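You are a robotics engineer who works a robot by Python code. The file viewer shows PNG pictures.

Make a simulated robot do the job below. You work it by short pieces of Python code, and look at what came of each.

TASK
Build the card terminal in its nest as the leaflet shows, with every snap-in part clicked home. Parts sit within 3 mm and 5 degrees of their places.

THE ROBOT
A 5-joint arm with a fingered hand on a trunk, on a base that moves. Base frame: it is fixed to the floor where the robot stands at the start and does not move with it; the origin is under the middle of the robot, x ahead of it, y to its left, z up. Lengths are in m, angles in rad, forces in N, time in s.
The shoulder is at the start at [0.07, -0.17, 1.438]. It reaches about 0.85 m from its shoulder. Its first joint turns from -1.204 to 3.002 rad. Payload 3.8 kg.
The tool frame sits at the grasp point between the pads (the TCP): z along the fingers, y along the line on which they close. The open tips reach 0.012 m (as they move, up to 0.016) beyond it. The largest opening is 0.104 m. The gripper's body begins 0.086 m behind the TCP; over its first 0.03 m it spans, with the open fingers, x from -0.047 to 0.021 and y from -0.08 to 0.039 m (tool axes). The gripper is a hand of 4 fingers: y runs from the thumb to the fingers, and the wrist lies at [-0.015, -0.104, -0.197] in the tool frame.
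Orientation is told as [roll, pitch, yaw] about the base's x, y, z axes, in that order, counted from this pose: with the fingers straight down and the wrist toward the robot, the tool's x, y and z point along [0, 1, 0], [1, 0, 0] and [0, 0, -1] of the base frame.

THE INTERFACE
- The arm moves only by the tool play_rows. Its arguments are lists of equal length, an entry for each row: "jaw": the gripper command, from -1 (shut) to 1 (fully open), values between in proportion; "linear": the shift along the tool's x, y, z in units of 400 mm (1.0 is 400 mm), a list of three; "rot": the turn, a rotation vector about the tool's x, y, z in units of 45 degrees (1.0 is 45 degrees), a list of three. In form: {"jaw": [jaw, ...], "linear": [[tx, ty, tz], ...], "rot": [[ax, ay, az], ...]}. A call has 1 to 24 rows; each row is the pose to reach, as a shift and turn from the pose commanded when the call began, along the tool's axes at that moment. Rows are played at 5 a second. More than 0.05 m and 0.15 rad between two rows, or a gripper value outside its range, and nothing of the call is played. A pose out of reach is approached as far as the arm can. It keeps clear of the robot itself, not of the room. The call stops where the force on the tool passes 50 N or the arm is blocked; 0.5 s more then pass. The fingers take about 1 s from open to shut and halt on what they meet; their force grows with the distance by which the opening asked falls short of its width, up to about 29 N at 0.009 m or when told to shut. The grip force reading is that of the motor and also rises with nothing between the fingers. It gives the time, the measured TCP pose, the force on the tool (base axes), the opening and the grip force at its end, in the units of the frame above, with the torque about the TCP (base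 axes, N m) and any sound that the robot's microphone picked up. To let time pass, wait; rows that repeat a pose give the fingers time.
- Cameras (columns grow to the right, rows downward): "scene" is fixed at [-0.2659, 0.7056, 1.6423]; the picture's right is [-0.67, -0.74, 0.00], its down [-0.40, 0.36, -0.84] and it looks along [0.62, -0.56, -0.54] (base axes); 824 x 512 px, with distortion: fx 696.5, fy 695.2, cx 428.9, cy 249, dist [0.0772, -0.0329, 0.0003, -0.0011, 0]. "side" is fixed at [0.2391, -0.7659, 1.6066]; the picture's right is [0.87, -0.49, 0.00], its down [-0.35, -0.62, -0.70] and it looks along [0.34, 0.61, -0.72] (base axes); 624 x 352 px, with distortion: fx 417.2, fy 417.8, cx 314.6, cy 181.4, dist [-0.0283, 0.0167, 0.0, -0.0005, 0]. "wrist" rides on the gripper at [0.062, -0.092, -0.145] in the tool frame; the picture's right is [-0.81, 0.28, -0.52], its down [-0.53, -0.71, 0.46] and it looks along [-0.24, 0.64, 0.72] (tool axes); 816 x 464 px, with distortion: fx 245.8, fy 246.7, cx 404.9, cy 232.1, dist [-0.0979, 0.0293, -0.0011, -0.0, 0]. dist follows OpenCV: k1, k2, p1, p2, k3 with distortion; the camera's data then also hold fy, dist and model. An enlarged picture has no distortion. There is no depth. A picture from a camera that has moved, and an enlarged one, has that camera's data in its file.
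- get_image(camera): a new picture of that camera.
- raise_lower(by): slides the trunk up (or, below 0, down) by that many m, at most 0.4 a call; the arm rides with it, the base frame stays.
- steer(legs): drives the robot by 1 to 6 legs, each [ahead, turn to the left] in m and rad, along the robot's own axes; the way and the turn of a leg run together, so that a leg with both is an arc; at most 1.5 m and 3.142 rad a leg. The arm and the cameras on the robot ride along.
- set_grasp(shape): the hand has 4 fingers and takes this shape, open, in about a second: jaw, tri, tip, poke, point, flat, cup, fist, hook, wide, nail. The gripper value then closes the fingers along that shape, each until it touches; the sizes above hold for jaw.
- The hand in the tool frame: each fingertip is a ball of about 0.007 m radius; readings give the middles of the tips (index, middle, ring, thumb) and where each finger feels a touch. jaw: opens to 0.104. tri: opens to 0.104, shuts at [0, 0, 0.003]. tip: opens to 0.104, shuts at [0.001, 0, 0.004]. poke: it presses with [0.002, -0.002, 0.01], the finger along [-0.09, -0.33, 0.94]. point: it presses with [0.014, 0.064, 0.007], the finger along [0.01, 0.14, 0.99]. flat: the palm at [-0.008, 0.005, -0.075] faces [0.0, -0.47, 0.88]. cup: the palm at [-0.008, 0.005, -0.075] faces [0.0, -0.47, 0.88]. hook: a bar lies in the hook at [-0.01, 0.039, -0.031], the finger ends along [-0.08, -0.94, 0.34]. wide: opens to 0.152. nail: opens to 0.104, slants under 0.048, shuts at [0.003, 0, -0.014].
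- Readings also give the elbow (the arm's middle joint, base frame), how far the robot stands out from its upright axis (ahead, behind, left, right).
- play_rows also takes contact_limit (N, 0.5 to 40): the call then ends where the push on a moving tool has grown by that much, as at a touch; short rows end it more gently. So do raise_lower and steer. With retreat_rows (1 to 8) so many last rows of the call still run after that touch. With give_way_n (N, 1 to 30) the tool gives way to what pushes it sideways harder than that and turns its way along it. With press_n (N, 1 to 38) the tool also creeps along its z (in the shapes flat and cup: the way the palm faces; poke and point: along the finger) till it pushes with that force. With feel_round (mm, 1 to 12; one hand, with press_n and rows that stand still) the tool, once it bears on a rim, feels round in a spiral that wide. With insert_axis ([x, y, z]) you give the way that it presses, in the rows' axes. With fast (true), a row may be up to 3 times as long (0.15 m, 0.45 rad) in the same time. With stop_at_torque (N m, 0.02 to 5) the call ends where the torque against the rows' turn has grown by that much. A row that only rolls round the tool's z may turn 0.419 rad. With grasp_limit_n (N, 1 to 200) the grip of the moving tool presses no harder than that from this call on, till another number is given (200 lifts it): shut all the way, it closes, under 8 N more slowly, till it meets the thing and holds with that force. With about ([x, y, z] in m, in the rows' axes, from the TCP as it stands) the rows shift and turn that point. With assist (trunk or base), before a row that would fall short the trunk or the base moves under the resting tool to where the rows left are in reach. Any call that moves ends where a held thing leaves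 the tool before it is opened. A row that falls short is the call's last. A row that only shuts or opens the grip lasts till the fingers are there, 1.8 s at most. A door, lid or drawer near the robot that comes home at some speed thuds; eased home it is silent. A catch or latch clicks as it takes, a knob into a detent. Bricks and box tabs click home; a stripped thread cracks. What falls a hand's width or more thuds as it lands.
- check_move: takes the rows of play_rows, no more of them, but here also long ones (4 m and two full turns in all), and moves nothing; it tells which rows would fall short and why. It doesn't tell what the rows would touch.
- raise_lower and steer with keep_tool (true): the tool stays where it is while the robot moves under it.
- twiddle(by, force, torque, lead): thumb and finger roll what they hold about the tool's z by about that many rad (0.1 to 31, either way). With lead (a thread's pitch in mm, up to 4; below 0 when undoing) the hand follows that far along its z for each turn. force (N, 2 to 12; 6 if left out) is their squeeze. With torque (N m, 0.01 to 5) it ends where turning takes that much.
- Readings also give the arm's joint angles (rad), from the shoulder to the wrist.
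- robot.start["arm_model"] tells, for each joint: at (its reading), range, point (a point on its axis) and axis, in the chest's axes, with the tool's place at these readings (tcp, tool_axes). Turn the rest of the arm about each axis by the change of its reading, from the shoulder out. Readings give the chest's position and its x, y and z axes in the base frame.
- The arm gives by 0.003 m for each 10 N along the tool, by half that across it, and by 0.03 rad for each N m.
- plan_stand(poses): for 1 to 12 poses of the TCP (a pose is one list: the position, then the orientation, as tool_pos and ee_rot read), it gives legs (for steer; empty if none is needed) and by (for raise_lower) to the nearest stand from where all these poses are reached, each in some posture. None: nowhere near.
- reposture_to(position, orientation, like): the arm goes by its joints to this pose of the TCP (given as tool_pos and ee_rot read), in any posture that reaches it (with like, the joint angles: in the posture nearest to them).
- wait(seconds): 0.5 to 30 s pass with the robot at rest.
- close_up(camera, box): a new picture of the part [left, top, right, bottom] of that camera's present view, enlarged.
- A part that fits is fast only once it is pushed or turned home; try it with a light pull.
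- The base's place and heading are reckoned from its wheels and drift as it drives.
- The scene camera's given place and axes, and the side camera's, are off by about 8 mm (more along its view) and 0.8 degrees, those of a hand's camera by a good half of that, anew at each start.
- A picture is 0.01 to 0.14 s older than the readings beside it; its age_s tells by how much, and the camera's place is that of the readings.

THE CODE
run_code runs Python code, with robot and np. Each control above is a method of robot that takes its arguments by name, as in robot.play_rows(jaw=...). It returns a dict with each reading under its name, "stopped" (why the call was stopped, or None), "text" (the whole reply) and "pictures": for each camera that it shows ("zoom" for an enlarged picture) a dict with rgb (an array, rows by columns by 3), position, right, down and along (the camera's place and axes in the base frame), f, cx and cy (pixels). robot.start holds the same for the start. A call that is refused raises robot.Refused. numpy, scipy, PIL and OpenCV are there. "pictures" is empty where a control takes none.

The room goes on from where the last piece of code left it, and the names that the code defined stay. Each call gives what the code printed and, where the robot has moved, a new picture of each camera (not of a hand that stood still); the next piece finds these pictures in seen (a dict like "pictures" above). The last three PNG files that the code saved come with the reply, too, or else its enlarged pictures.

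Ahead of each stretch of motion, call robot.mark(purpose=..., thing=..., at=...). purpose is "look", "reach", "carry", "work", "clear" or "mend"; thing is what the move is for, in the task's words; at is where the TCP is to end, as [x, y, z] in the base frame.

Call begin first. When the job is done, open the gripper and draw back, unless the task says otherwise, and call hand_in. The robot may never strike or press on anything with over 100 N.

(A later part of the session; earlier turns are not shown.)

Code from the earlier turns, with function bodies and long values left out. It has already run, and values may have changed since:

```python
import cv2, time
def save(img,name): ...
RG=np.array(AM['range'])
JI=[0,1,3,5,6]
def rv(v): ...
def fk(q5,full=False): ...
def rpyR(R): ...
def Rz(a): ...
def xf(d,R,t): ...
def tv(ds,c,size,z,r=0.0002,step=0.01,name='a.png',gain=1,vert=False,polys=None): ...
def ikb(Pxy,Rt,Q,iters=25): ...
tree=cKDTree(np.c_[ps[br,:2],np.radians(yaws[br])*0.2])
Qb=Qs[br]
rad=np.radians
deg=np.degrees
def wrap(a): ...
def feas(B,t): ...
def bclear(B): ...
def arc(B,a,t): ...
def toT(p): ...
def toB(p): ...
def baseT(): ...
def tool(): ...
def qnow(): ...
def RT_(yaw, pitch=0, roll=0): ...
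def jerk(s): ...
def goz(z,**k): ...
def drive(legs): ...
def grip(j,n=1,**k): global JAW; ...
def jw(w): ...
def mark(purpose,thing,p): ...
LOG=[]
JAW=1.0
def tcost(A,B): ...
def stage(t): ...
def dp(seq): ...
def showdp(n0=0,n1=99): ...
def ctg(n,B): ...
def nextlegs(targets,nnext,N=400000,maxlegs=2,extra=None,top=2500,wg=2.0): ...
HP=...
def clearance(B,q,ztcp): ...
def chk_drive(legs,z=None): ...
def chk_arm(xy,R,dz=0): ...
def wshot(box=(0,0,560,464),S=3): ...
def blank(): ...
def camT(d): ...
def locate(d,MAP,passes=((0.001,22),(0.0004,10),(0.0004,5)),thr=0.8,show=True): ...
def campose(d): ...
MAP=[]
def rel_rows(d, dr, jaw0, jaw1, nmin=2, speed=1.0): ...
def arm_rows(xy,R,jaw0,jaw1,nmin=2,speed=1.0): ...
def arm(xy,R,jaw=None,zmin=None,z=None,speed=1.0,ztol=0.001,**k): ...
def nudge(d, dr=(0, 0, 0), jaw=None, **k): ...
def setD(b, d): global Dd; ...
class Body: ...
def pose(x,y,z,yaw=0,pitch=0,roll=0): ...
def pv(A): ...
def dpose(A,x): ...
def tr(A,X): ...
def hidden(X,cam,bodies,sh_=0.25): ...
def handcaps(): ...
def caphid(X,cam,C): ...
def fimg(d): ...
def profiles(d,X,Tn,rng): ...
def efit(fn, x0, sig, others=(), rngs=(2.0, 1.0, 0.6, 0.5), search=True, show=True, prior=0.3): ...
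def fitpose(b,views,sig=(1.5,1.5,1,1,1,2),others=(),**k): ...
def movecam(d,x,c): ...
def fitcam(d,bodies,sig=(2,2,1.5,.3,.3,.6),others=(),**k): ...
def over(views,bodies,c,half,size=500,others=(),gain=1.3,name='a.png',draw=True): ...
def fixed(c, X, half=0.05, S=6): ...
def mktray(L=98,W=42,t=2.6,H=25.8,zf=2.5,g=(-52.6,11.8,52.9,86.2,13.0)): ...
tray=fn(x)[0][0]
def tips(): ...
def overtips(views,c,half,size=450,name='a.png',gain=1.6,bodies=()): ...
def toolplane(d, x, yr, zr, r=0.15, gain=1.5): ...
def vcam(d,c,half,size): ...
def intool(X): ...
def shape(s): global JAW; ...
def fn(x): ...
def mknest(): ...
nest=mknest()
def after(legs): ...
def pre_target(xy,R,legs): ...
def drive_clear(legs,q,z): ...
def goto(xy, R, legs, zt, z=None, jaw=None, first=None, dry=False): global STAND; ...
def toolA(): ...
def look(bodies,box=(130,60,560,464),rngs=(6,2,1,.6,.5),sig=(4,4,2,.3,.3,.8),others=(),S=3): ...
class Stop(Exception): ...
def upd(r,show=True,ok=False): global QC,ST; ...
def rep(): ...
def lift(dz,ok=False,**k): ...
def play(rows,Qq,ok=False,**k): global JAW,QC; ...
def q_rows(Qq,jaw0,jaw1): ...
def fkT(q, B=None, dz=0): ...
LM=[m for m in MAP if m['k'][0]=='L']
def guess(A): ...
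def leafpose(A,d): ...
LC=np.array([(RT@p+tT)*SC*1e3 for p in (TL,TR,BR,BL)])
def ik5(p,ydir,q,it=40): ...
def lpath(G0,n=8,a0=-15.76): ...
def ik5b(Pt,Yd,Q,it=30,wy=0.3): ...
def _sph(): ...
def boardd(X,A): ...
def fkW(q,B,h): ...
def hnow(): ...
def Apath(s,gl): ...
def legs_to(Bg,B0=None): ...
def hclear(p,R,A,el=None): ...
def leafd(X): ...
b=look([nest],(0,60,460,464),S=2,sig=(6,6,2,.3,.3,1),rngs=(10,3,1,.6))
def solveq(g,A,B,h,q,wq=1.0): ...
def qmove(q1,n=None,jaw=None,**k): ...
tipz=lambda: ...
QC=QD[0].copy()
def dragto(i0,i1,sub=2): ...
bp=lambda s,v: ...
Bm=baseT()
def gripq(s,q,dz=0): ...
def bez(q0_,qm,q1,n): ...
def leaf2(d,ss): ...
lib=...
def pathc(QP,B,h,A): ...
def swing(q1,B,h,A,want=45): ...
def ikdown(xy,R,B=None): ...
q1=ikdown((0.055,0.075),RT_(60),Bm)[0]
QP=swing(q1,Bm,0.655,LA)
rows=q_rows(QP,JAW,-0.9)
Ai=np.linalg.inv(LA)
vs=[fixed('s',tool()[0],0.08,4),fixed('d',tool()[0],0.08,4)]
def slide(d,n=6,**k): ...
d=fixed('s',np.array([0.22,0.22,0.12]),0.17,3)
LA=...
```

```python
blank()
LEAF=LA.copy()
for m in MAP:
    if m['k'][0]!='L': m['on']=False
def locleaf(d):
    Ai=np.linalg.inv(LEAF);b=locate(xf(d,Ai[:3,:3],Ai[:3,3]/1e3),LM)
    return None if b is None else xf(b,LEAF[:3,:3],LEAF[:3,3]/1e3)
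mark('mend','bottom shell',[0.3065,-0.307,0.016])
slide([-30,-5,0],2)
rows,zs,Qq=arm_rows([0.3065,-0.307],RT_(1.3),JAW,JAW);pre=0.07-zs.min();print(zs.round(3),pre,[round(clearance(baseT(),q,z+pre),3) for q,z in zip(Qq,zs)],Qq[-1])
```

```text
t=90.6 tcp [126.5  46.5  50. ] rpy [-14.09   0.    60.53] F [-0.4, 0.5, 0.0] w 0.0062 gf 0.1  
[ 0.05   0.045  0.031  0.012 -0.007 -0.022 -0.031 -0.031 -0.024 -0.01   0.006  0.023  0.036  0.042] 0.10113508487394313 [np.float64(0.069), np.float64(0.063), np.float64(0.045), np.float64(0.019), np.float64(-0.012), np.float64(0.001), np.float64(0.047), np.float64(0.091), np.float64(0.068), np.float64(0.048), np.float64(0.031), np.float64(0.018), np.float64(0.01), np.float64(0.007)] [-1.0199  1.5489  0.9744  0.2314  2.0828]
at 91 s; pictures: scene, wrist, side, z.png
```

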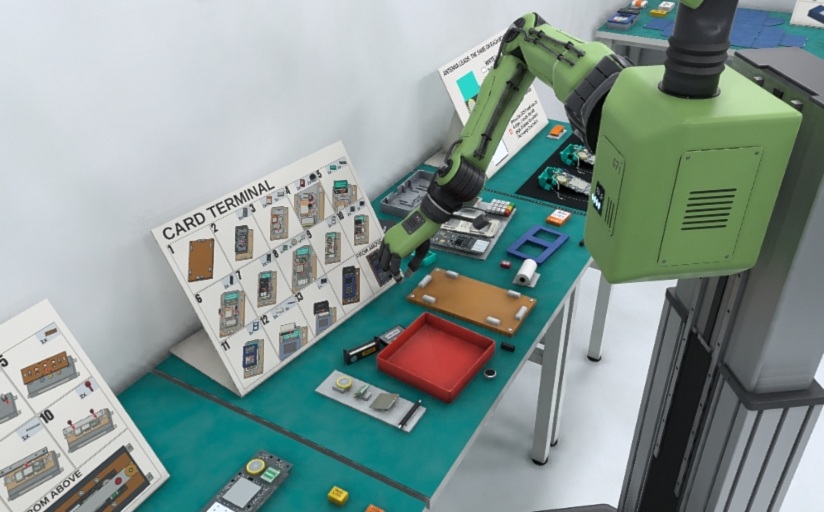

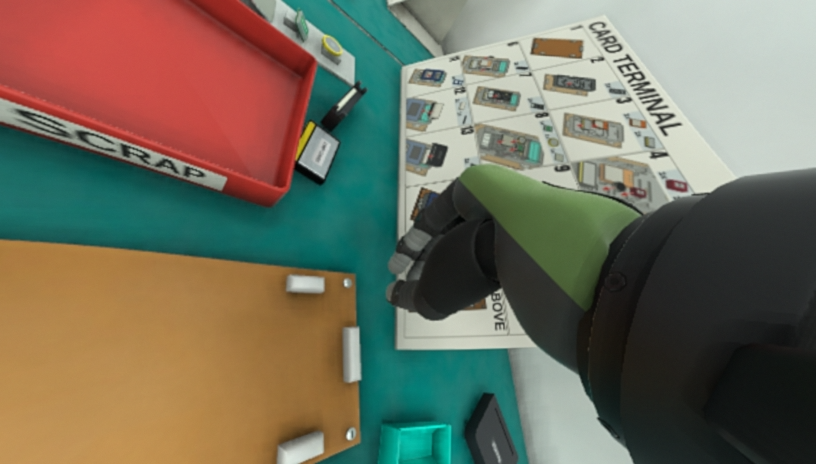

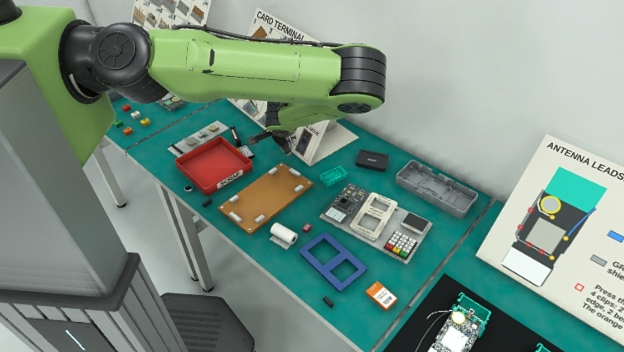

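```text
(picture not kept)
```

```python
blank()
src=open('lib4.py').read()
src=src[src.index('def rel_rows'):src.index('def play(')].replace("q=QC;p0,R0_=fk(q);Rb=Rz(-baseT()[2]);","q=QC;p0,R0_=fk(q);Rb=Rz(-baseT()[2]);bd=Rb@np.r_[BEND,0];").replace("(p0+a*d)[None,:2]","(p0+a*d+4*a*(1-a)*bd)[None,:2]")
exec(src);open('lib10.py','w').write(src)
BEND=np.array([-0.06,-0.03])
rows,zs,Qq=arm_rows([0.3065,-0.307],RT_(1.3),JAW,JAW);pre=0.07-zs.min();c=[round(clearance(baseT(),q,z+pre),3) for q,z in zip(Qq,zs)];print(pre,c)
assert min(c[:-3])>0.02
arm([0.3065,-0.307],RT_(1.3),jaw=0.92,zmin=0.07);BEND=np.zeros(2)
goz(0.05);shape('tri')
b=look([tray],(200,100,480,400),sig=(3,3,2,.3,.3,.6));rep()
overtips([b,fixed('s',tool()[0],0.08)],tool()[0]*1e3-[0,0,10],75,450,bodies=[tray])
```

```text
0.16668213074357646 [np.float64(0.102), np.float64(0.098), np.float64(0.088), np.float64(0.07), np.float64(0.048), np.float64(0.034), np.float64(0.053), np.float64(0.085), np.float64(0.121), np.float64(0.128), np.float64(0.101), np.float64(0.073), np.float64(0.048), np.float64(0.026), np.float64(0.012), np.float64(0.007)]
>> ["out of reach, approached as far as the arm can: row 12 (row 12: the arm can't take that pose from this posture; short by 0.032 m and 0.052 rad)"]
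dq [ 0.1229 -0.2049  0.2036 -0.1544 -0.3918]
t=95.9 tcp [ 245.  -265.6  141.8] rpy [-2.06 -1.2  10.62] F [0.4, -0.6, 0.3] w 0.0902 gf 0.0  {'out of reach, approached as far as the arm can': "row 12 (row 12: the arm can't take that pose from this posture; short by 0.032 m and 0.052 rad)"}
Traceback (most recent call last):
  File "code70", line 8, in <module>
    arm([0.3065,-0.307],RT_(1.3),jaw=0.92,zmin=0.07);BEND=np.zeros(2)
    ~~~^^^^^^^^^^^^^^^^^^^^^^^^^^^^^^^^^^^^^^^^^^^^^
Stop: arm not where planned
at 96 s; pictures: scene, wrist, side, z.png
```

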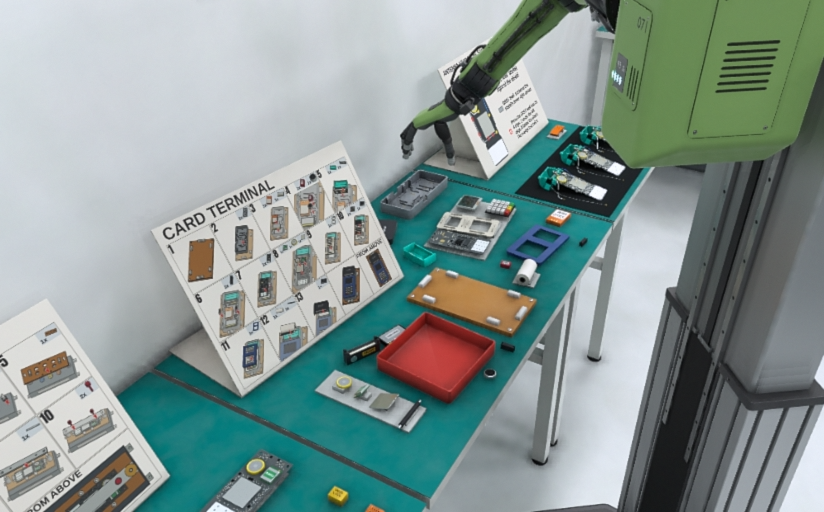

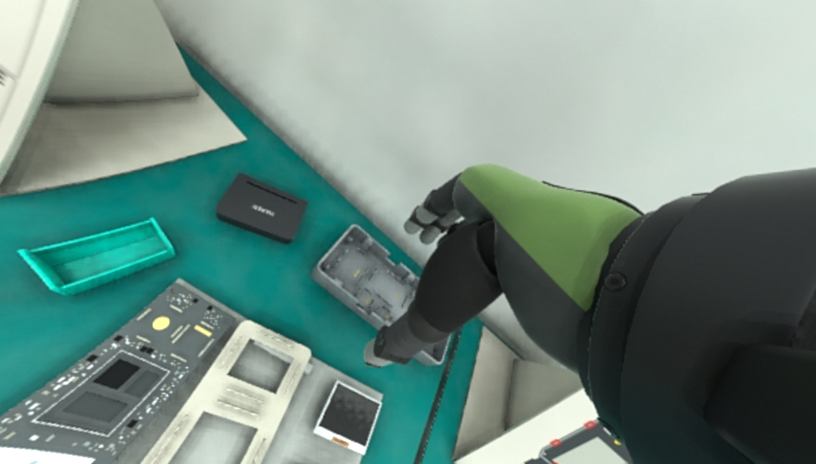

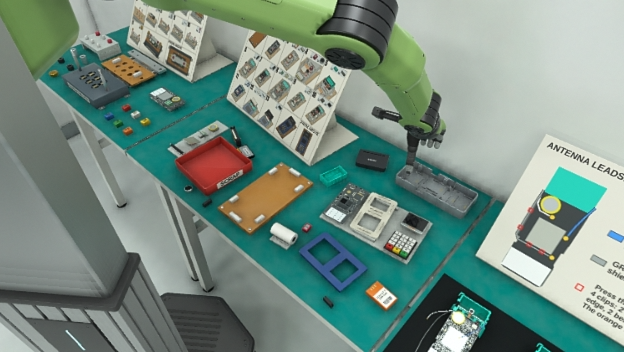

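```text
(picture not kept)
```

```python
blank();BEND=np.zeros(2)
print(ST['joint angles'],ST['chest position'],ST['tool_pos'],ST['ee_rot'],ST['text'][-250:])
print([np.array(s['joint angles'])[JI] for s in LOG[-4:-1]])
print(Qq[0],Qq[10],Qq[11],Qq[12],Qq[13]);JAW=jw(0.0902)
rows,zs,Qq=arm_rows([0.3065,-0.307],RT_(1.3),JAW,0.92,nmin=6);print(zs,Qq[-1]);print(robot.check_move(**rows)['text'][:300])
```

```text
[-0.897, 1.344, 0.0, 1.178, 0.0, 0.077, 1.691] [0.1008, -0.0865, 1.4435] [0.8098, -0.229, 0.9625] [-0.036, -0.021, 0.538] x, y, heading: [0.1002, -0.0912, 1.004]
stands out: [0.326, 0.272, 0.309, 0.737]
chest position: [0.1008, -0.0865, 1.4435]
chest axes: [[0.5364, 0.8439, 0.0004], [-0.8439, 0.5364, 0.0001], [-0.0001, -0.0004, 1.0]]
stops so far: 1, the hardest at 62 N
[array([-0.904,  1.733,  2.051, -0.321,  1.34 ]), array([-0.887,  1.581,  2.213, -0.583,  1.115]), array([-0.887,  1.58 ,  2.211, -0.581,  1.114])]
[-0.8874  1.5813  2.2185 -0.5947  1.1221] [-0.8483  1.2244  1.2683  0.0116  1.473 ] [-0.8913  1.3203  1.1969  0.0587  1.657 ] [-0.9378  1.4105  1.1228  0.113   1.8253] [-0.9795  1.4836  1.0513  0.1689  1.9611]
[0.1418 0.1466 0.1589 0.1754 0.1928 0.207  0.213 ] [-1.0197  1.5571  0.9619  0.2483  2.0829]
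every row is in reach
fingertips at the last pose, as now bent (base frame): [[0.928, -0.221, 1.03], [0.935, -0.237, 1.03], [0.941, -0.253, 1.034], [0.833, -0.265, 1.031]]
at 96 s; pictures: scene, wrist, side, z.png
```

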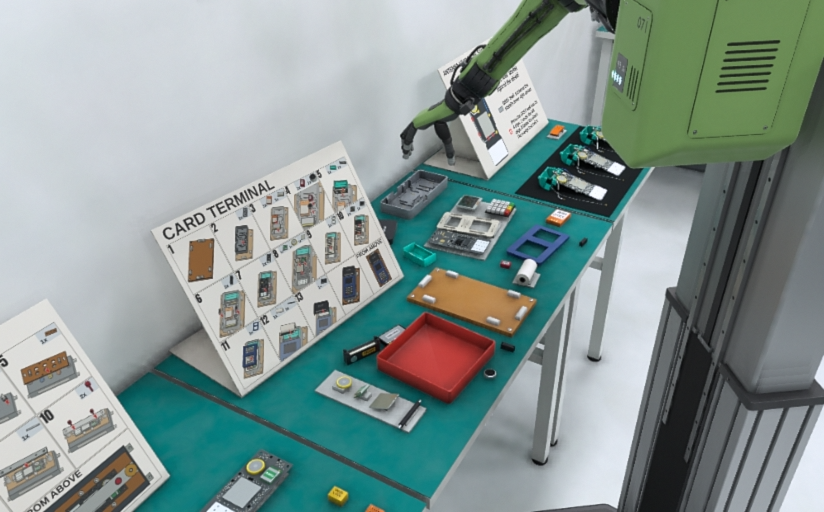

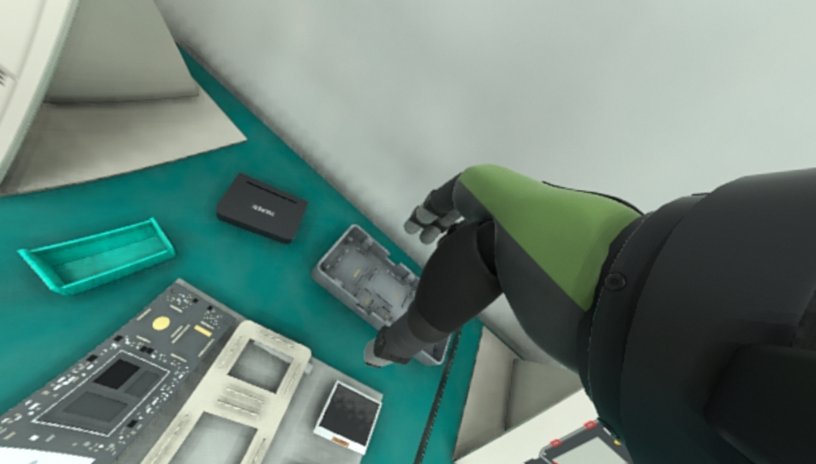

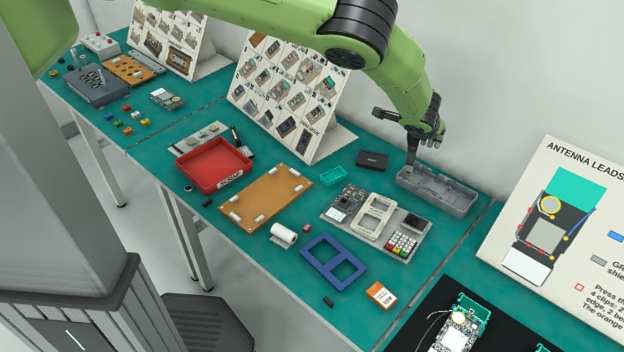

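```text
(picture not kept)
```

```python
blank()
lib=r'''
def play(rows,Qq,ok=False,check=True,**k):
    global QC,JAW
    if check and np.abs(Qq[-1]-Qq[0]).max()>0.08:
        t=robot.check_move(**rows)['text']
        if not t.startswith('every'): raise Stop('check: '+t[:200])
    r=upd(robot.play_rows(**rows,**k),False,ok);JAW=rows['jaw'][-1]
    if r['stopped'] is None:
        dq=qnow()-Qq[-1];m=np.abs(dq).max();free=np.linalg.norm(ST['ft_force'])<2.5
        QC=Qq[-1]+dq*(0 if not free else 0.3 if m<0.005 else 0.8 if m<0.02 else 1)
        if m>0.015: print('dq',dq)
        if m>0.06 or 'out of reach' in r['text']: rep();QC=qnow();raise Stop('arm not where planned')
    return r
'''
open('lib11.py','w').write(lib);exec(lib)
arm([0.3065,-0.307],RT_(1.3),jaw=0.92,z=0.05);shape('tri')
b=look([tray],(200,100,480,400),sig=(3,3,2,.3,.3,.6));rep()
overtips([b,fixed('s',tool()[0],0.08)],tool()[0]*1e3-[0,0,10],75,450,bodies=[tray])
```

```text
Traceback (most recent call last):
  File "code72", line 17, in <module>
    arm([0.3065,-0.307],RT_(1.3),jaw=0.92,z=0.05);shape('tri')
    ~~~^^^^^^^^^^^^^^^^^^^^^^^^^^^^^^^^^^^^^^^^^^
Exception: clearance 0.003
at 96 s; pictures: z.png
```

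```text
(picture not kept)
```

```python
blank()
HP[3]=[-.01,.045,-.05,.022];HP[1]=[0,.055,0,.015]
arm([0.3065,-0.307],RT_(1.3),jaw=0.92,z=0.05);shape('tri')
b=look([tray],(200,100,480,400),sig=(3,3,2,.3,.3,.6));rep()
overtips([b,fixed('s',tool()[0],0.08)],tool()[0]*1e3-[0,0,10],75,450,bodies=[tray])
```

```text
t=99.6 tcp [ 307.8 -306.4   50.9] rpy [0.17 0.11 1.46] F [-0.5, -0.8, 0.2] w 0.0982 gf 0.1  
t=100.5 tcp [ 306.6 -306.4   49. ] rpy [0.17 0.11 1.34] F [0.6, 0.3, -0.4] w 0.0975 gf 0.0  
[[0.0087, 0.0576, 0.0033], [-0.009, 0.0585, 0.0045], [-0.0248, -0.0071, -0.0512], [0.0007, -0.0585, 0.0021]]
fit [((449, 420), 'inl 419', '0.03')] sd [0.05 0.1  0.1  0.11 0.1  0.05]
cam moved [-2.59  1.86 -0.79  0.12 -0.07  0.06]
tcp moved by [-2.59  1.86 -0.79] turn [ 0.12 -0.07  0.06]
t=100.5 tcp [ 304.1 -304.5   48.2] rpy [0.17 0.11 1.4 ] F [0.6, 0.3, -0.4] w 0.0975 gf 0.0
at 105 s; pictures: scene, wrist, side, z.png, a.png
```

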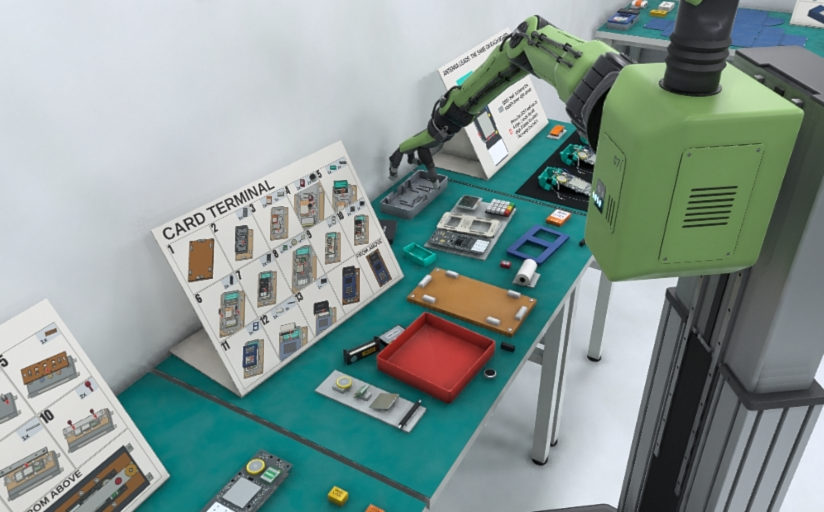

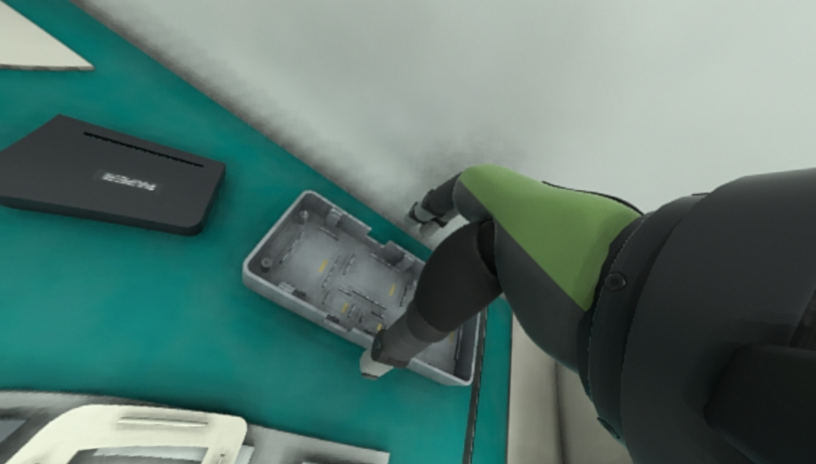

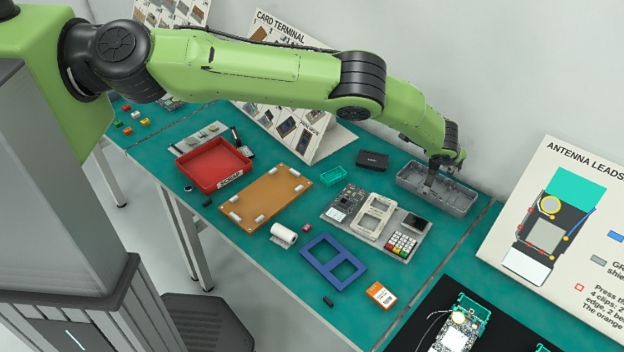

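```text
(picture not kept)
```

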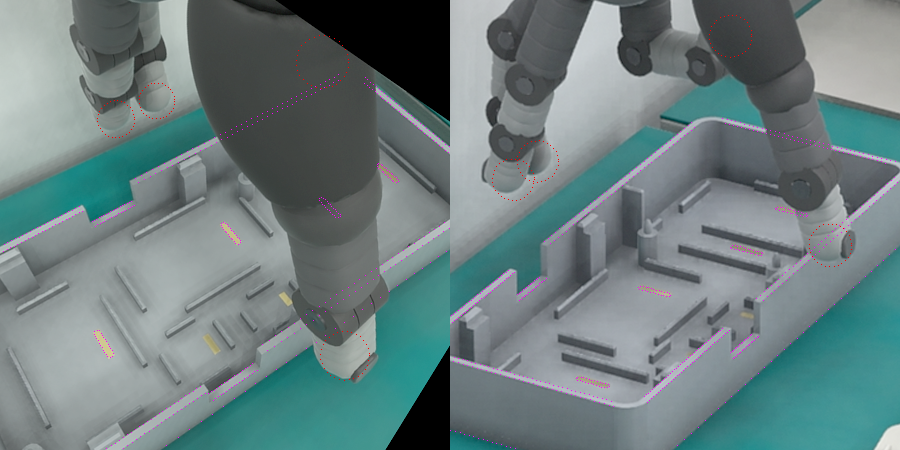

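```python
blank()
p=tool()[0]*1e3;nudge([306.5-p[0],-306.5-p[1],16.5-p[2]],[0,0,-0.07],jaw=0.92)
grip(-1,1,grasp_limit_n=20);print(ST['fingertips'],ST.get('touch'))
lift(0.01);upd(robot.wait(seconds=0.6));print(ST['fingertips'],ST.get('touch'),ST['moment'])
tray.pose[:3,3]+=[0,0,10]
vs=[fixed('s',tool()[0],0.1),fixed('d',tool()[0],0.1)]
fitpose(tray,vs,sig=(2,1,3,2,3,1),rngs=(5,2,1,.6));print(pv(np.linalg.inv(toolA())@tray.pose))
d=wshot((300,170,480,400),4);a=camT(d)
overtips([a,vs[0]],tool()[0]*1e3,65,500,bodies=[tray])
```

```text
t=109.2 tcp [ 306.7 -306.4   18.4] rpy [0.17 0.   1.52] F [-0.5, -0.9, 0.5] w 0.0981 gf 0.1  
t=111.1 tcp [ 306.5 -306.5   18.3] rpy [0.17 0.   1.52] F [-0.1, 1.0, 1.0] w 0.0859 gf 20.2  {'mean force': [-0.02, -0.15, 0.3]}
[[0.008, 0.0446, 0.0048], [-0.0092, 0.0451, 0.0033], [-0.0247, -0.0061, -0.0614], [0.0013, -0.048, 0.004]] [[0.0081, 0.0418, 0.0052], [-0.0091, 0.0419, 0.0037], None, [0.0008, -0.0424, -0.0064]]
t=112.0 tcp [ 308.3 -306.7   28.5] rpy [0.17 0.11 1.52] F [0.1, -0.2, -0.8] w 0.0859 gf 20.3  
t=112.6 tcp [ 308.3 -306.6   28.5] rpy [0.17 0.11 1.52] F [0.4, 0.0, -0.1] w 0.0859 gf 19.8  {'mean force': [0.04, 0.12, -0.08]}
[[0.008, 0.0446, 0.0048], [-0.0092, 0.0451, 0.0033], [-0.025, -0.0049, -0.0653], [0.0006, -0.049, 0.0039]] [[0.0083, 0.0417, 0.004], [-0.0093, 0.0411, 0.0038], None, [0.0012, -0.0433, -0.0058]] [0.0, 0.0, 0.03]
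fit [((515, 494), 'inl 488', '0.04'), ((543, 537), 'inl 522', '0.05')] sd [0.06 0.03 0.05 0.03 0.05 0.04]
tray [ 307.71 -305.71    9.36  -88.49   -0.9    -0.57]
[   0.87   -0.52   19.13 -179.99    1.07  179.55]
at 113 s; pictures: scene, wrist, side, z.png, a.png
```

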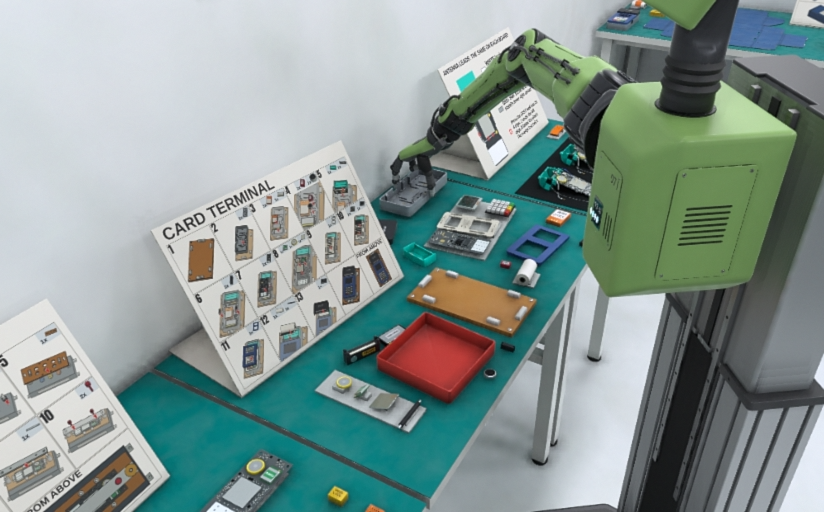

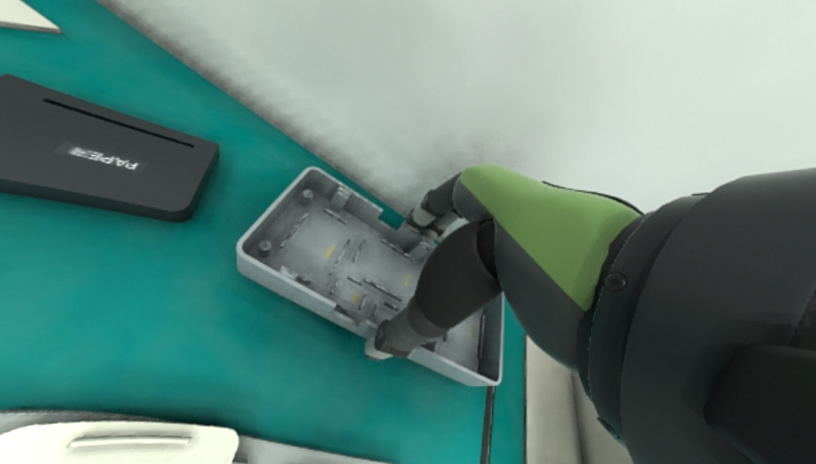

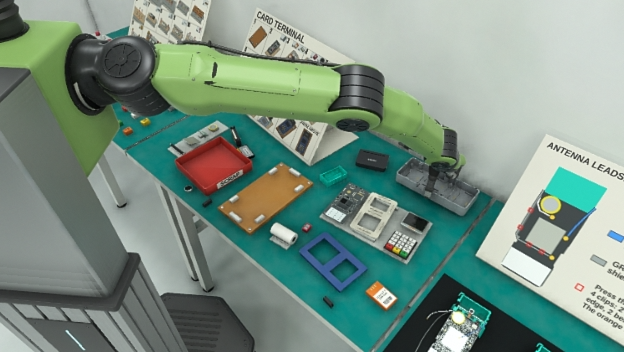

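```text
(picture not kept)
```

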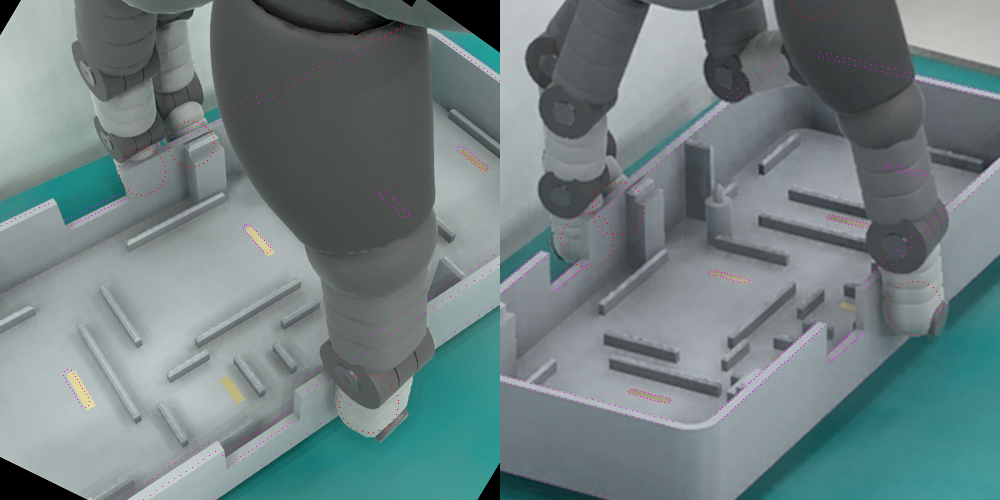

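```python
blank()
A0=tray.pose.copy();upd(robot.wait(seconds=2.0));print(ST['fingertips'],ST.get('touch'))
vs=[fixed('s',tool()[0],0.1),fixed('d',tool()[0],0.1)]
fitpose(tray,vs,sig=(2,1,3,2,3,1),rngs=(5,2,1,.6));HELD=np.linalg.inv(toolA())@tray.pose;print(pv(HELD))
L=nextlegs([(0.001,0,90)],2);blank()
```

```text
t=114.6 tcp [ 308.2 -306.7   28.6] rpy [0.17 0.11 1.52] F [-0.3, -0.2, -0.5] w 0.0858 gf 20.2  {'mean force': [-0.1, 0.23, -0.61]}
[[0.008, 0.0446, 0.0048], [-0.0092, 0.0451, 0.0033], [-0.0245, -0.0038, -0.0663], [0.0006, -0.049, 0.0039]] [[0.008, 0.0406, 0.0052], [-0.009, 0.0409, 0.0047], None, [-0.0003, -0.0437, -0.0059]]
fit [((516, 495), 'inl 490', '0.04'), ((546, 539), 'inl 529', '0.05')] sd [0.06 0.03 0.05 0.03 0.05 0.04]
tray [ 307.4  -306.04    9.43  -88.11   -1.07   -0.64]
[  0.6   -0.71  19.16 179.62   1.24 179.47]
(np.float64(151.5), [[-0.114, 0.285]], array([-0.456,  0.029, 53.73 ]), array([ 0.25, -0.39]))
(np.float64(153.0), [[-0.047, 0.073], [-0.072, 0.206]], array([-0.461,  0.027, 53.378]), array([ 0.25, -0.39]))
at 115 s; pictures: scene, wrist, side, z.png
```

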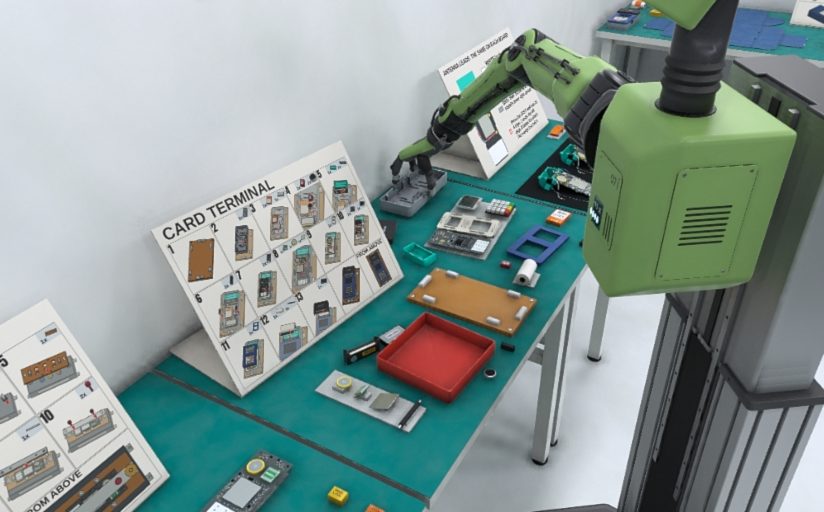

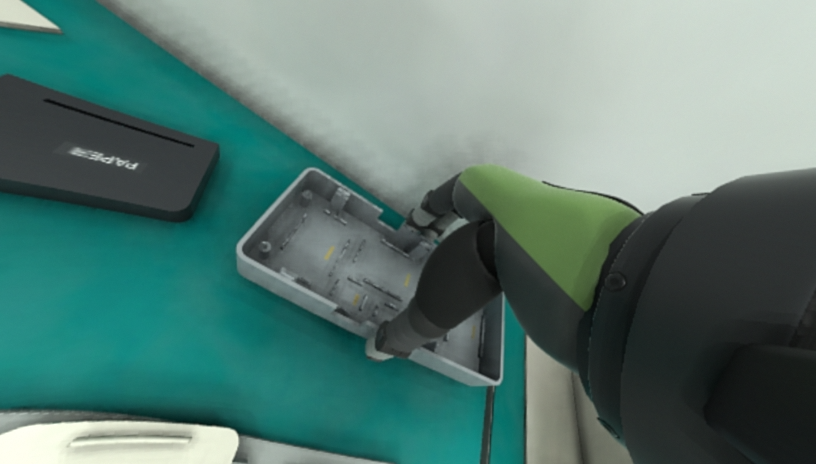

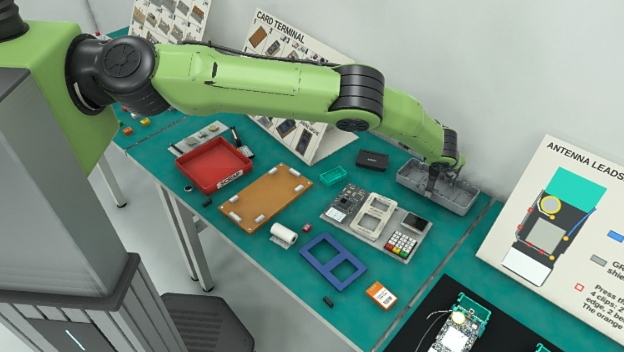

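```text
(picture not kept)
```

```python
blank()
lib=r'''
def clearance(B,q,ztcp):
    p,R,axs,pts=fk(q,True);H=np.r_[HP,HELDP];X=np.r_[p+H[:,:3]@R.T,[pts[2]*a+pts[3]*(1-a) for a in(.33,.66,1)]];rr=np.r_[H[:,3],.055,.06,.065]
    X=X@Rz(B[2]).T+[B[0],B[1],ztcp-p[2]];return (leafd(X)-rr).min()
def hold(b):
    global HELDP,HELD
    if b is None: HELDP=np.zeros((0,4));return
    HELD=np.linalg.inv(toolA())@b.pose;X=tr(HELD,b.samples(ds=12)[0])/1e3;HELDP=np.c_[X,np.zeros(len(X))+0.004]
def toolfor(A):
    T_=A@np.linalg.inv(HELD);return T_[:3,3]/1e3,T_[:3,:3]
'''
open('lib12.py','w').write(lib);exec(lib);hold(tray)
TG_=pose(0.035,-0.07,9.8,0.07);p,R=toolfor(TG_);print(p,deg(rpyR(R)))
L=[[-0.114,0.285]]
for BEND in (np.zeros(2),np.array([-0.03,-0.03])): goto(p[:2],R,L,0.07,dry=True)
```

```text
[0.001  0.0005 0.0289] [ 1.2425 -0.5196 89.6942]
clear arm-first 0.014 drive-first 0.004 pre 0.146 z end 0.086 rows 13 q [-1.09  1.4   1.82  0.14  0.87] via [ 0.05 -0.05]
clear arm-first 0.014 drive-first 0.004 pre 0.165 z end 0.104 rows 13 q [-1.09  1.4   1.82  0.14  0.87] via [ 0.05 -0.05]
at 115 s; pictures: z.png
```

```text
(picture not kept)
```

```python
blank();BEND=np.zeros(2)
mark('carry','bottom shell',p)
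goto(p[:2],R,L,0.07,z=0.052,first='arm')
tray.pose=toolA()@HELD
def two(X,half=0.06): return [fixed('s',np.array(X),half),fixed('d',np.array(X),half)]
vs=two(tool()[0]-[0,0,.01],0.11)
fitpose(tray,vs,sig=(5,5,2,1.5,1.5,1.5),rngs=(10,3,1,.6,.5))
over(vs,[tray,nest],tool()[0]*1e3-[0,0,15],115,550)
```

```text
clear arm-first 0.014 drive-first 0.004 pre 0.146 z end 0.086 rows 13 q [-1.09  1.4   1.82  0.14  0.87] via [ 0.05 -0.05]
base [-0.4506  0.0333] 53.9 None
t=122.4 tcp [ 1.6  0.6 52.2] rpy [ 0.97 -0.63 89.58] F [-0.2, 0.2, -0.4] w 0.0843 gf 20.1  
fit [((561, 549), 'inl 542', '0.03'), ((533, 522), 'inl 517', '0.05')] sd [0.03 0.04 0.03 0.04 0.02 0.03]
tray [ 1.42 -4.17 33.48 -0.73  0.7  -3.73]
at 122 s; pictures: scene, wrist, side, z.png, a.png
```

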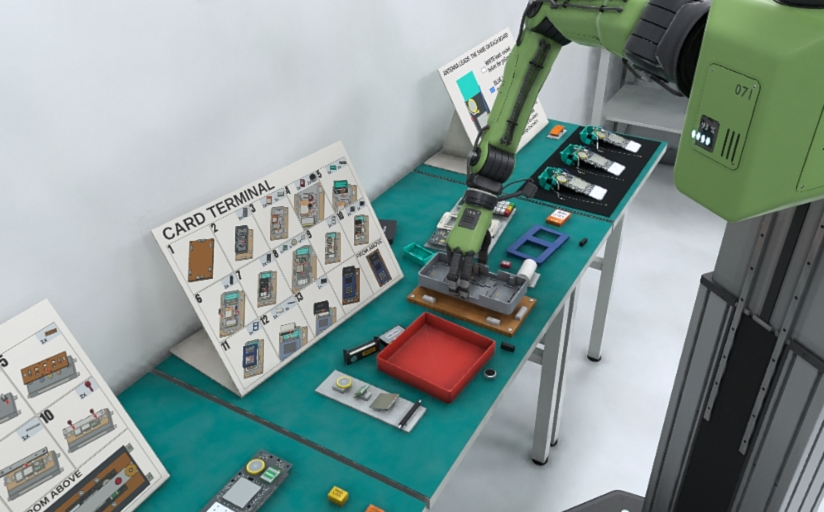

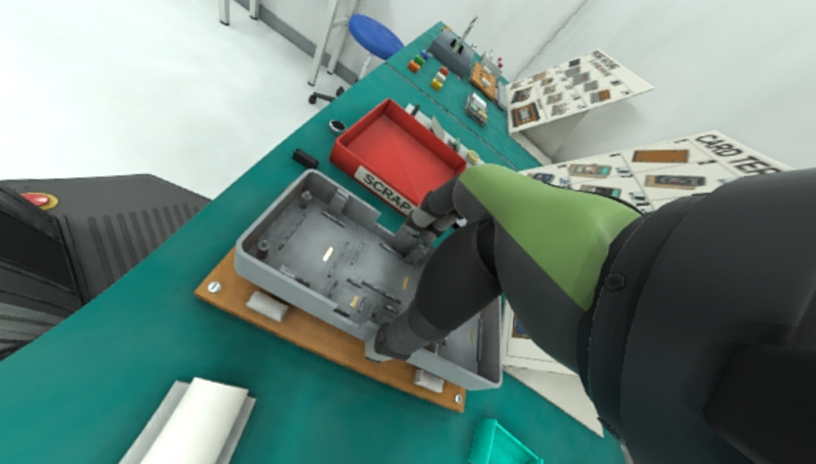

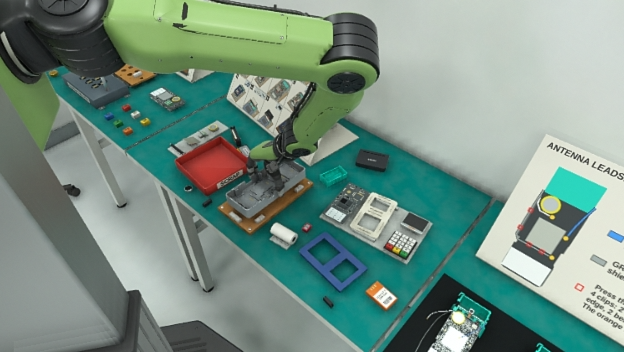

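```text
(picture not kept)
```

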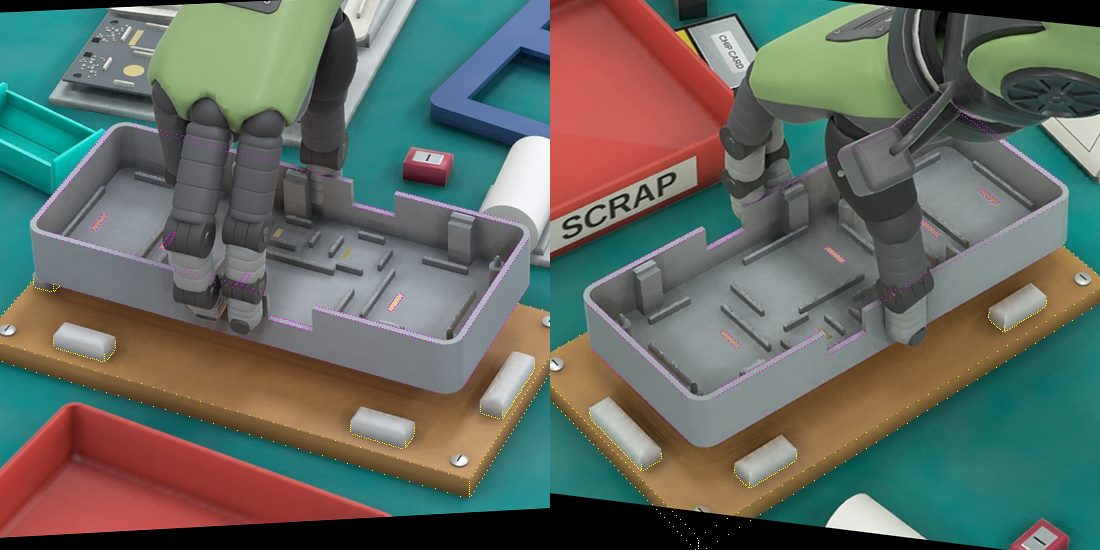

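```python
blank()
lib=r'''
def two(X,half=0.06): return [fixed('s',np.array(X),half),fixed('d',np.array(X),half)]
def align(b,Tg,dz=0,rot=1.0,**k):
    Tg=Tg.copy();Tg[2,3]+=dz;w=cv2.Rodrigues(Tg[:3,:3]@b.pose[:3,:3].T)[0].ravel()*rot;Rr=rv(w);p=tool()[0]*1e3
    d=Tg[:3,3]+Rr@(p-b.pose[:3,3])-p;print('align by',d.round(2),deg(w).round(2));nudge(d,deg(w),**k)
    b.pose=b.pose.copy();b.pose[:3,:3]=Rr@b.pose[:3,:3];b.pose[:3,3]=Tg[:3,3]
'''
open('lib13.py','w').write(lib);exec(lib)
align(tray,TG_,12)
vs=two(tool()[0]-[0,0,.01],0.11);fitpose(tray,vs,sig=(2,2,2,1.5,1.5,1),rngs=(4,1,.6,.5))
e=pv(tray.pose)
if max(abs(e[0]),abs(e[1]))<1.2 and abs(e[3])<0.6:
    lift(-(e[2]-9.8-0.3)/1e3,ok=True,contact_limit=8)
    tray.pose=TG_.copy();vs=two(tool()[0]-[0,0,.01],0.11);fitpose(tray,vs,sig=(1,1,2,1,1.5,.5),rngs=(4,1,.6,.5),others=[nest])
blank()
```

```text
align by [ -1.68   2.88 -11.41] [ 3.72 -0.72  0.78]
t=124.1 tcp [ 1.3  4.1 40.8] rpy [ 0.23 -4.41 90.27] F [-1.1, -0.2, -1.0] w 0.0843 gf 20.6  
fit [((560, 554), 'inl 552', '0.03'), ((505, 503), 'inl 497', '0.07')] sd [0.03 0.04 0.03 0.04 0.02 0.03]
tray [ 0.15 -0.61 22.46 -0.08 -0.03  0.04]
t=125.6 tcp [ 1.   5.5 28.9] rpy [ 0.34 -4.41 90.27] F [-0.5, -0.1, 2.7] w 0.0838 gf 20.0  
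fit [((525, 517), 'inl 511', '0.03'), ((465, 461), 'inl 452', '0.07')] sd [0.04 0.04 0.03 0.04 0.02 0.03]
tray [-0.06  0.11  9.95  0.    0.05 -0.03]
at 126 s; pictures: scene, wrist, side, z.png
```

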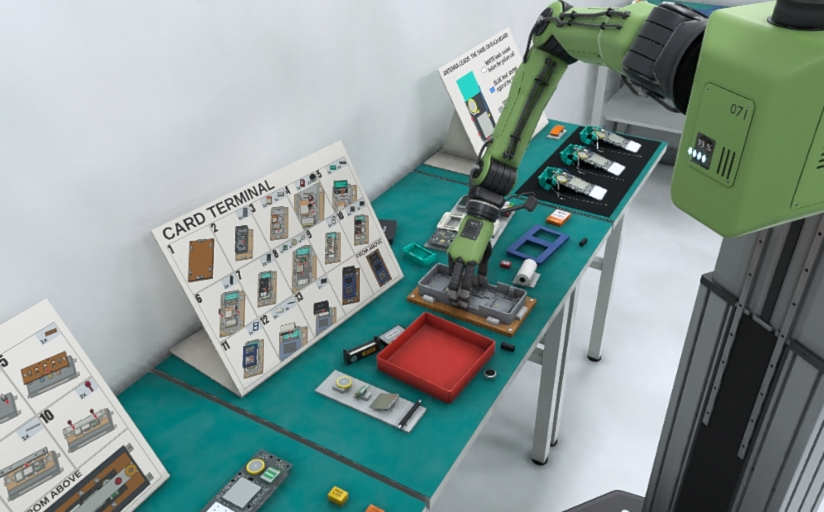

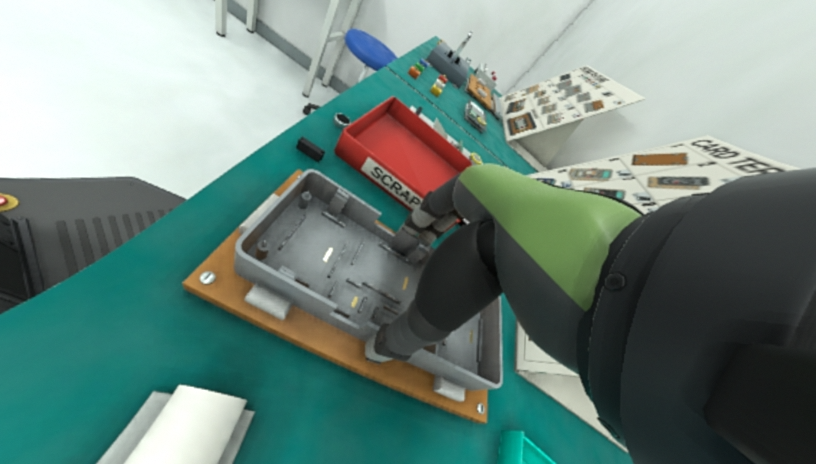

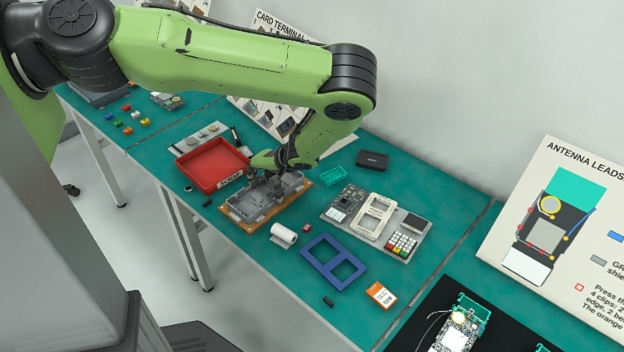

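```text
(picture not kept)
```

```python
blank()
mark('clear','bottom shell',[0,0,0.09])
grip(0.95,1);hold(None);lift(0.06)
vs=two([0,0,0.025],0.11);fitpose(tray,vs,sig=(1,1,1,.5,.5,.5),rngs=(1.5,.6,.5),search=False,others=[nest])
b=look([tray,nest],(170,150,520,440),S=4);TRV=[b]+vs
def tvb(d,body,c,size,z,r=0.15,step=10,gain=1.3,polys=None):
    Ai=np.linalg.inv(body.pose);dl_=xf(d,Ai[:3,:3],Ai[:3,3]/1e3)
    return tv([dl_],np.array(c)/1e3,np.array(size)/1e3,z/1e3,r/1e3,step/1e3,None,gain,polys=polys)
save(np.hstack([tvb(d,tray,(0,0),(200,90),2.7,0.15) for d in (b,TRV[1])]),'a.png')
```

```text
t=127.0 tcp [ 1.   5.3 28.7] rpy [ 0.34 -4.35 90.27] F [-0.1, 0.5, 0.7] w 0.098 gf 0.0  {'mean force': [0.24, 0.15, 0.78]}
t=128.3 tcp [ 0.1  4.4 87.8] rpy [ 0.34 -4.35 90.27] F [-1.0, 0.0, 0.5] w 0.098 gf 0.1  
fit [((587, 585), 'inl 584', '0.03'), ((587, 586), 'inl 582', '0.05')] sd [0.03 0.03 0.03 0.04 0.02 0.03]
tray [-0.25  0.21  9.93 -0.12  0.05 -0.02]
fit [((688, 643), 'inl 631', '0.03')] sd [0.1  0.07 0.07 0.06 0.07 0.03]
cam moved [ 3.21 -3.5  -0.42  0.03  0.21 -0.11]
tcp moved by [ 3.21 -3.5  -0.42] turn [ 0.03  0.21 -0.11]
at 128 s; pictures: scene, wrist, side, z.png, a.png
```

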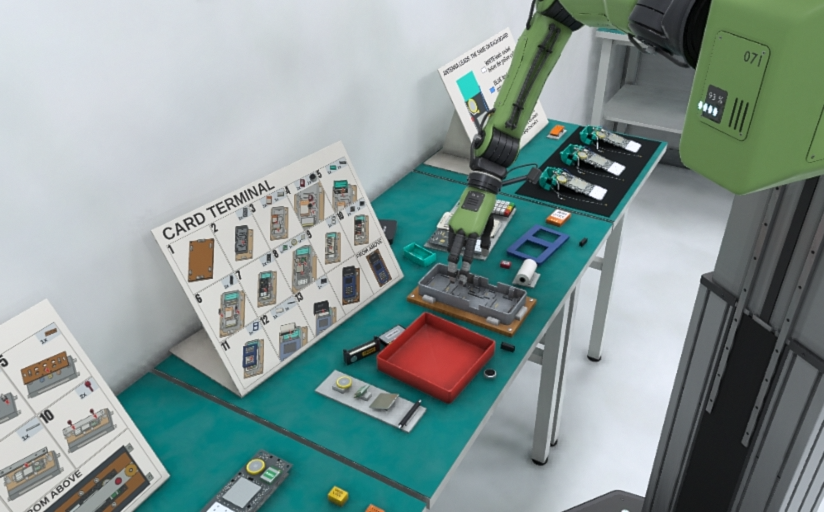

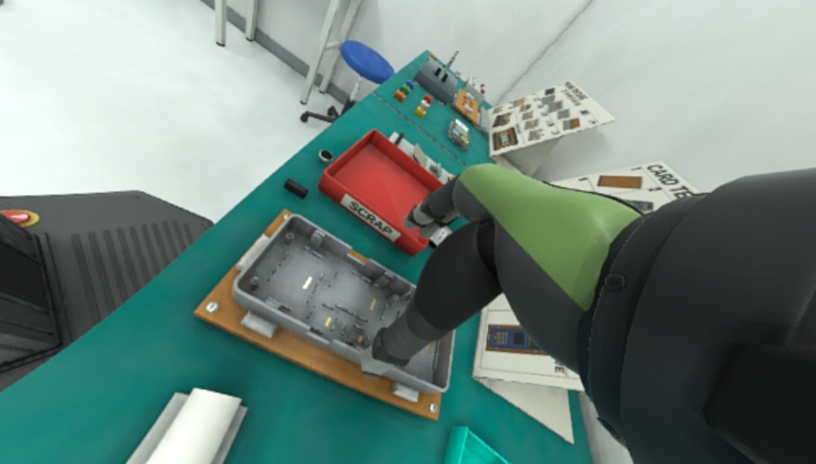

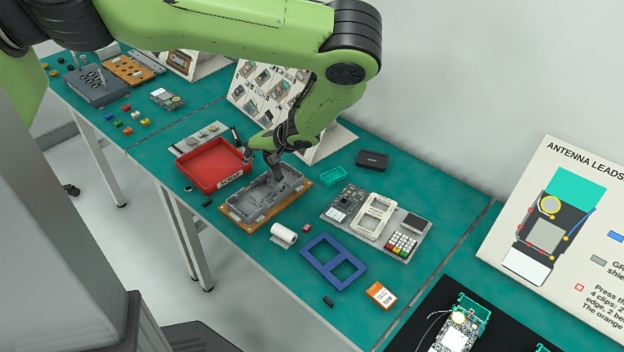

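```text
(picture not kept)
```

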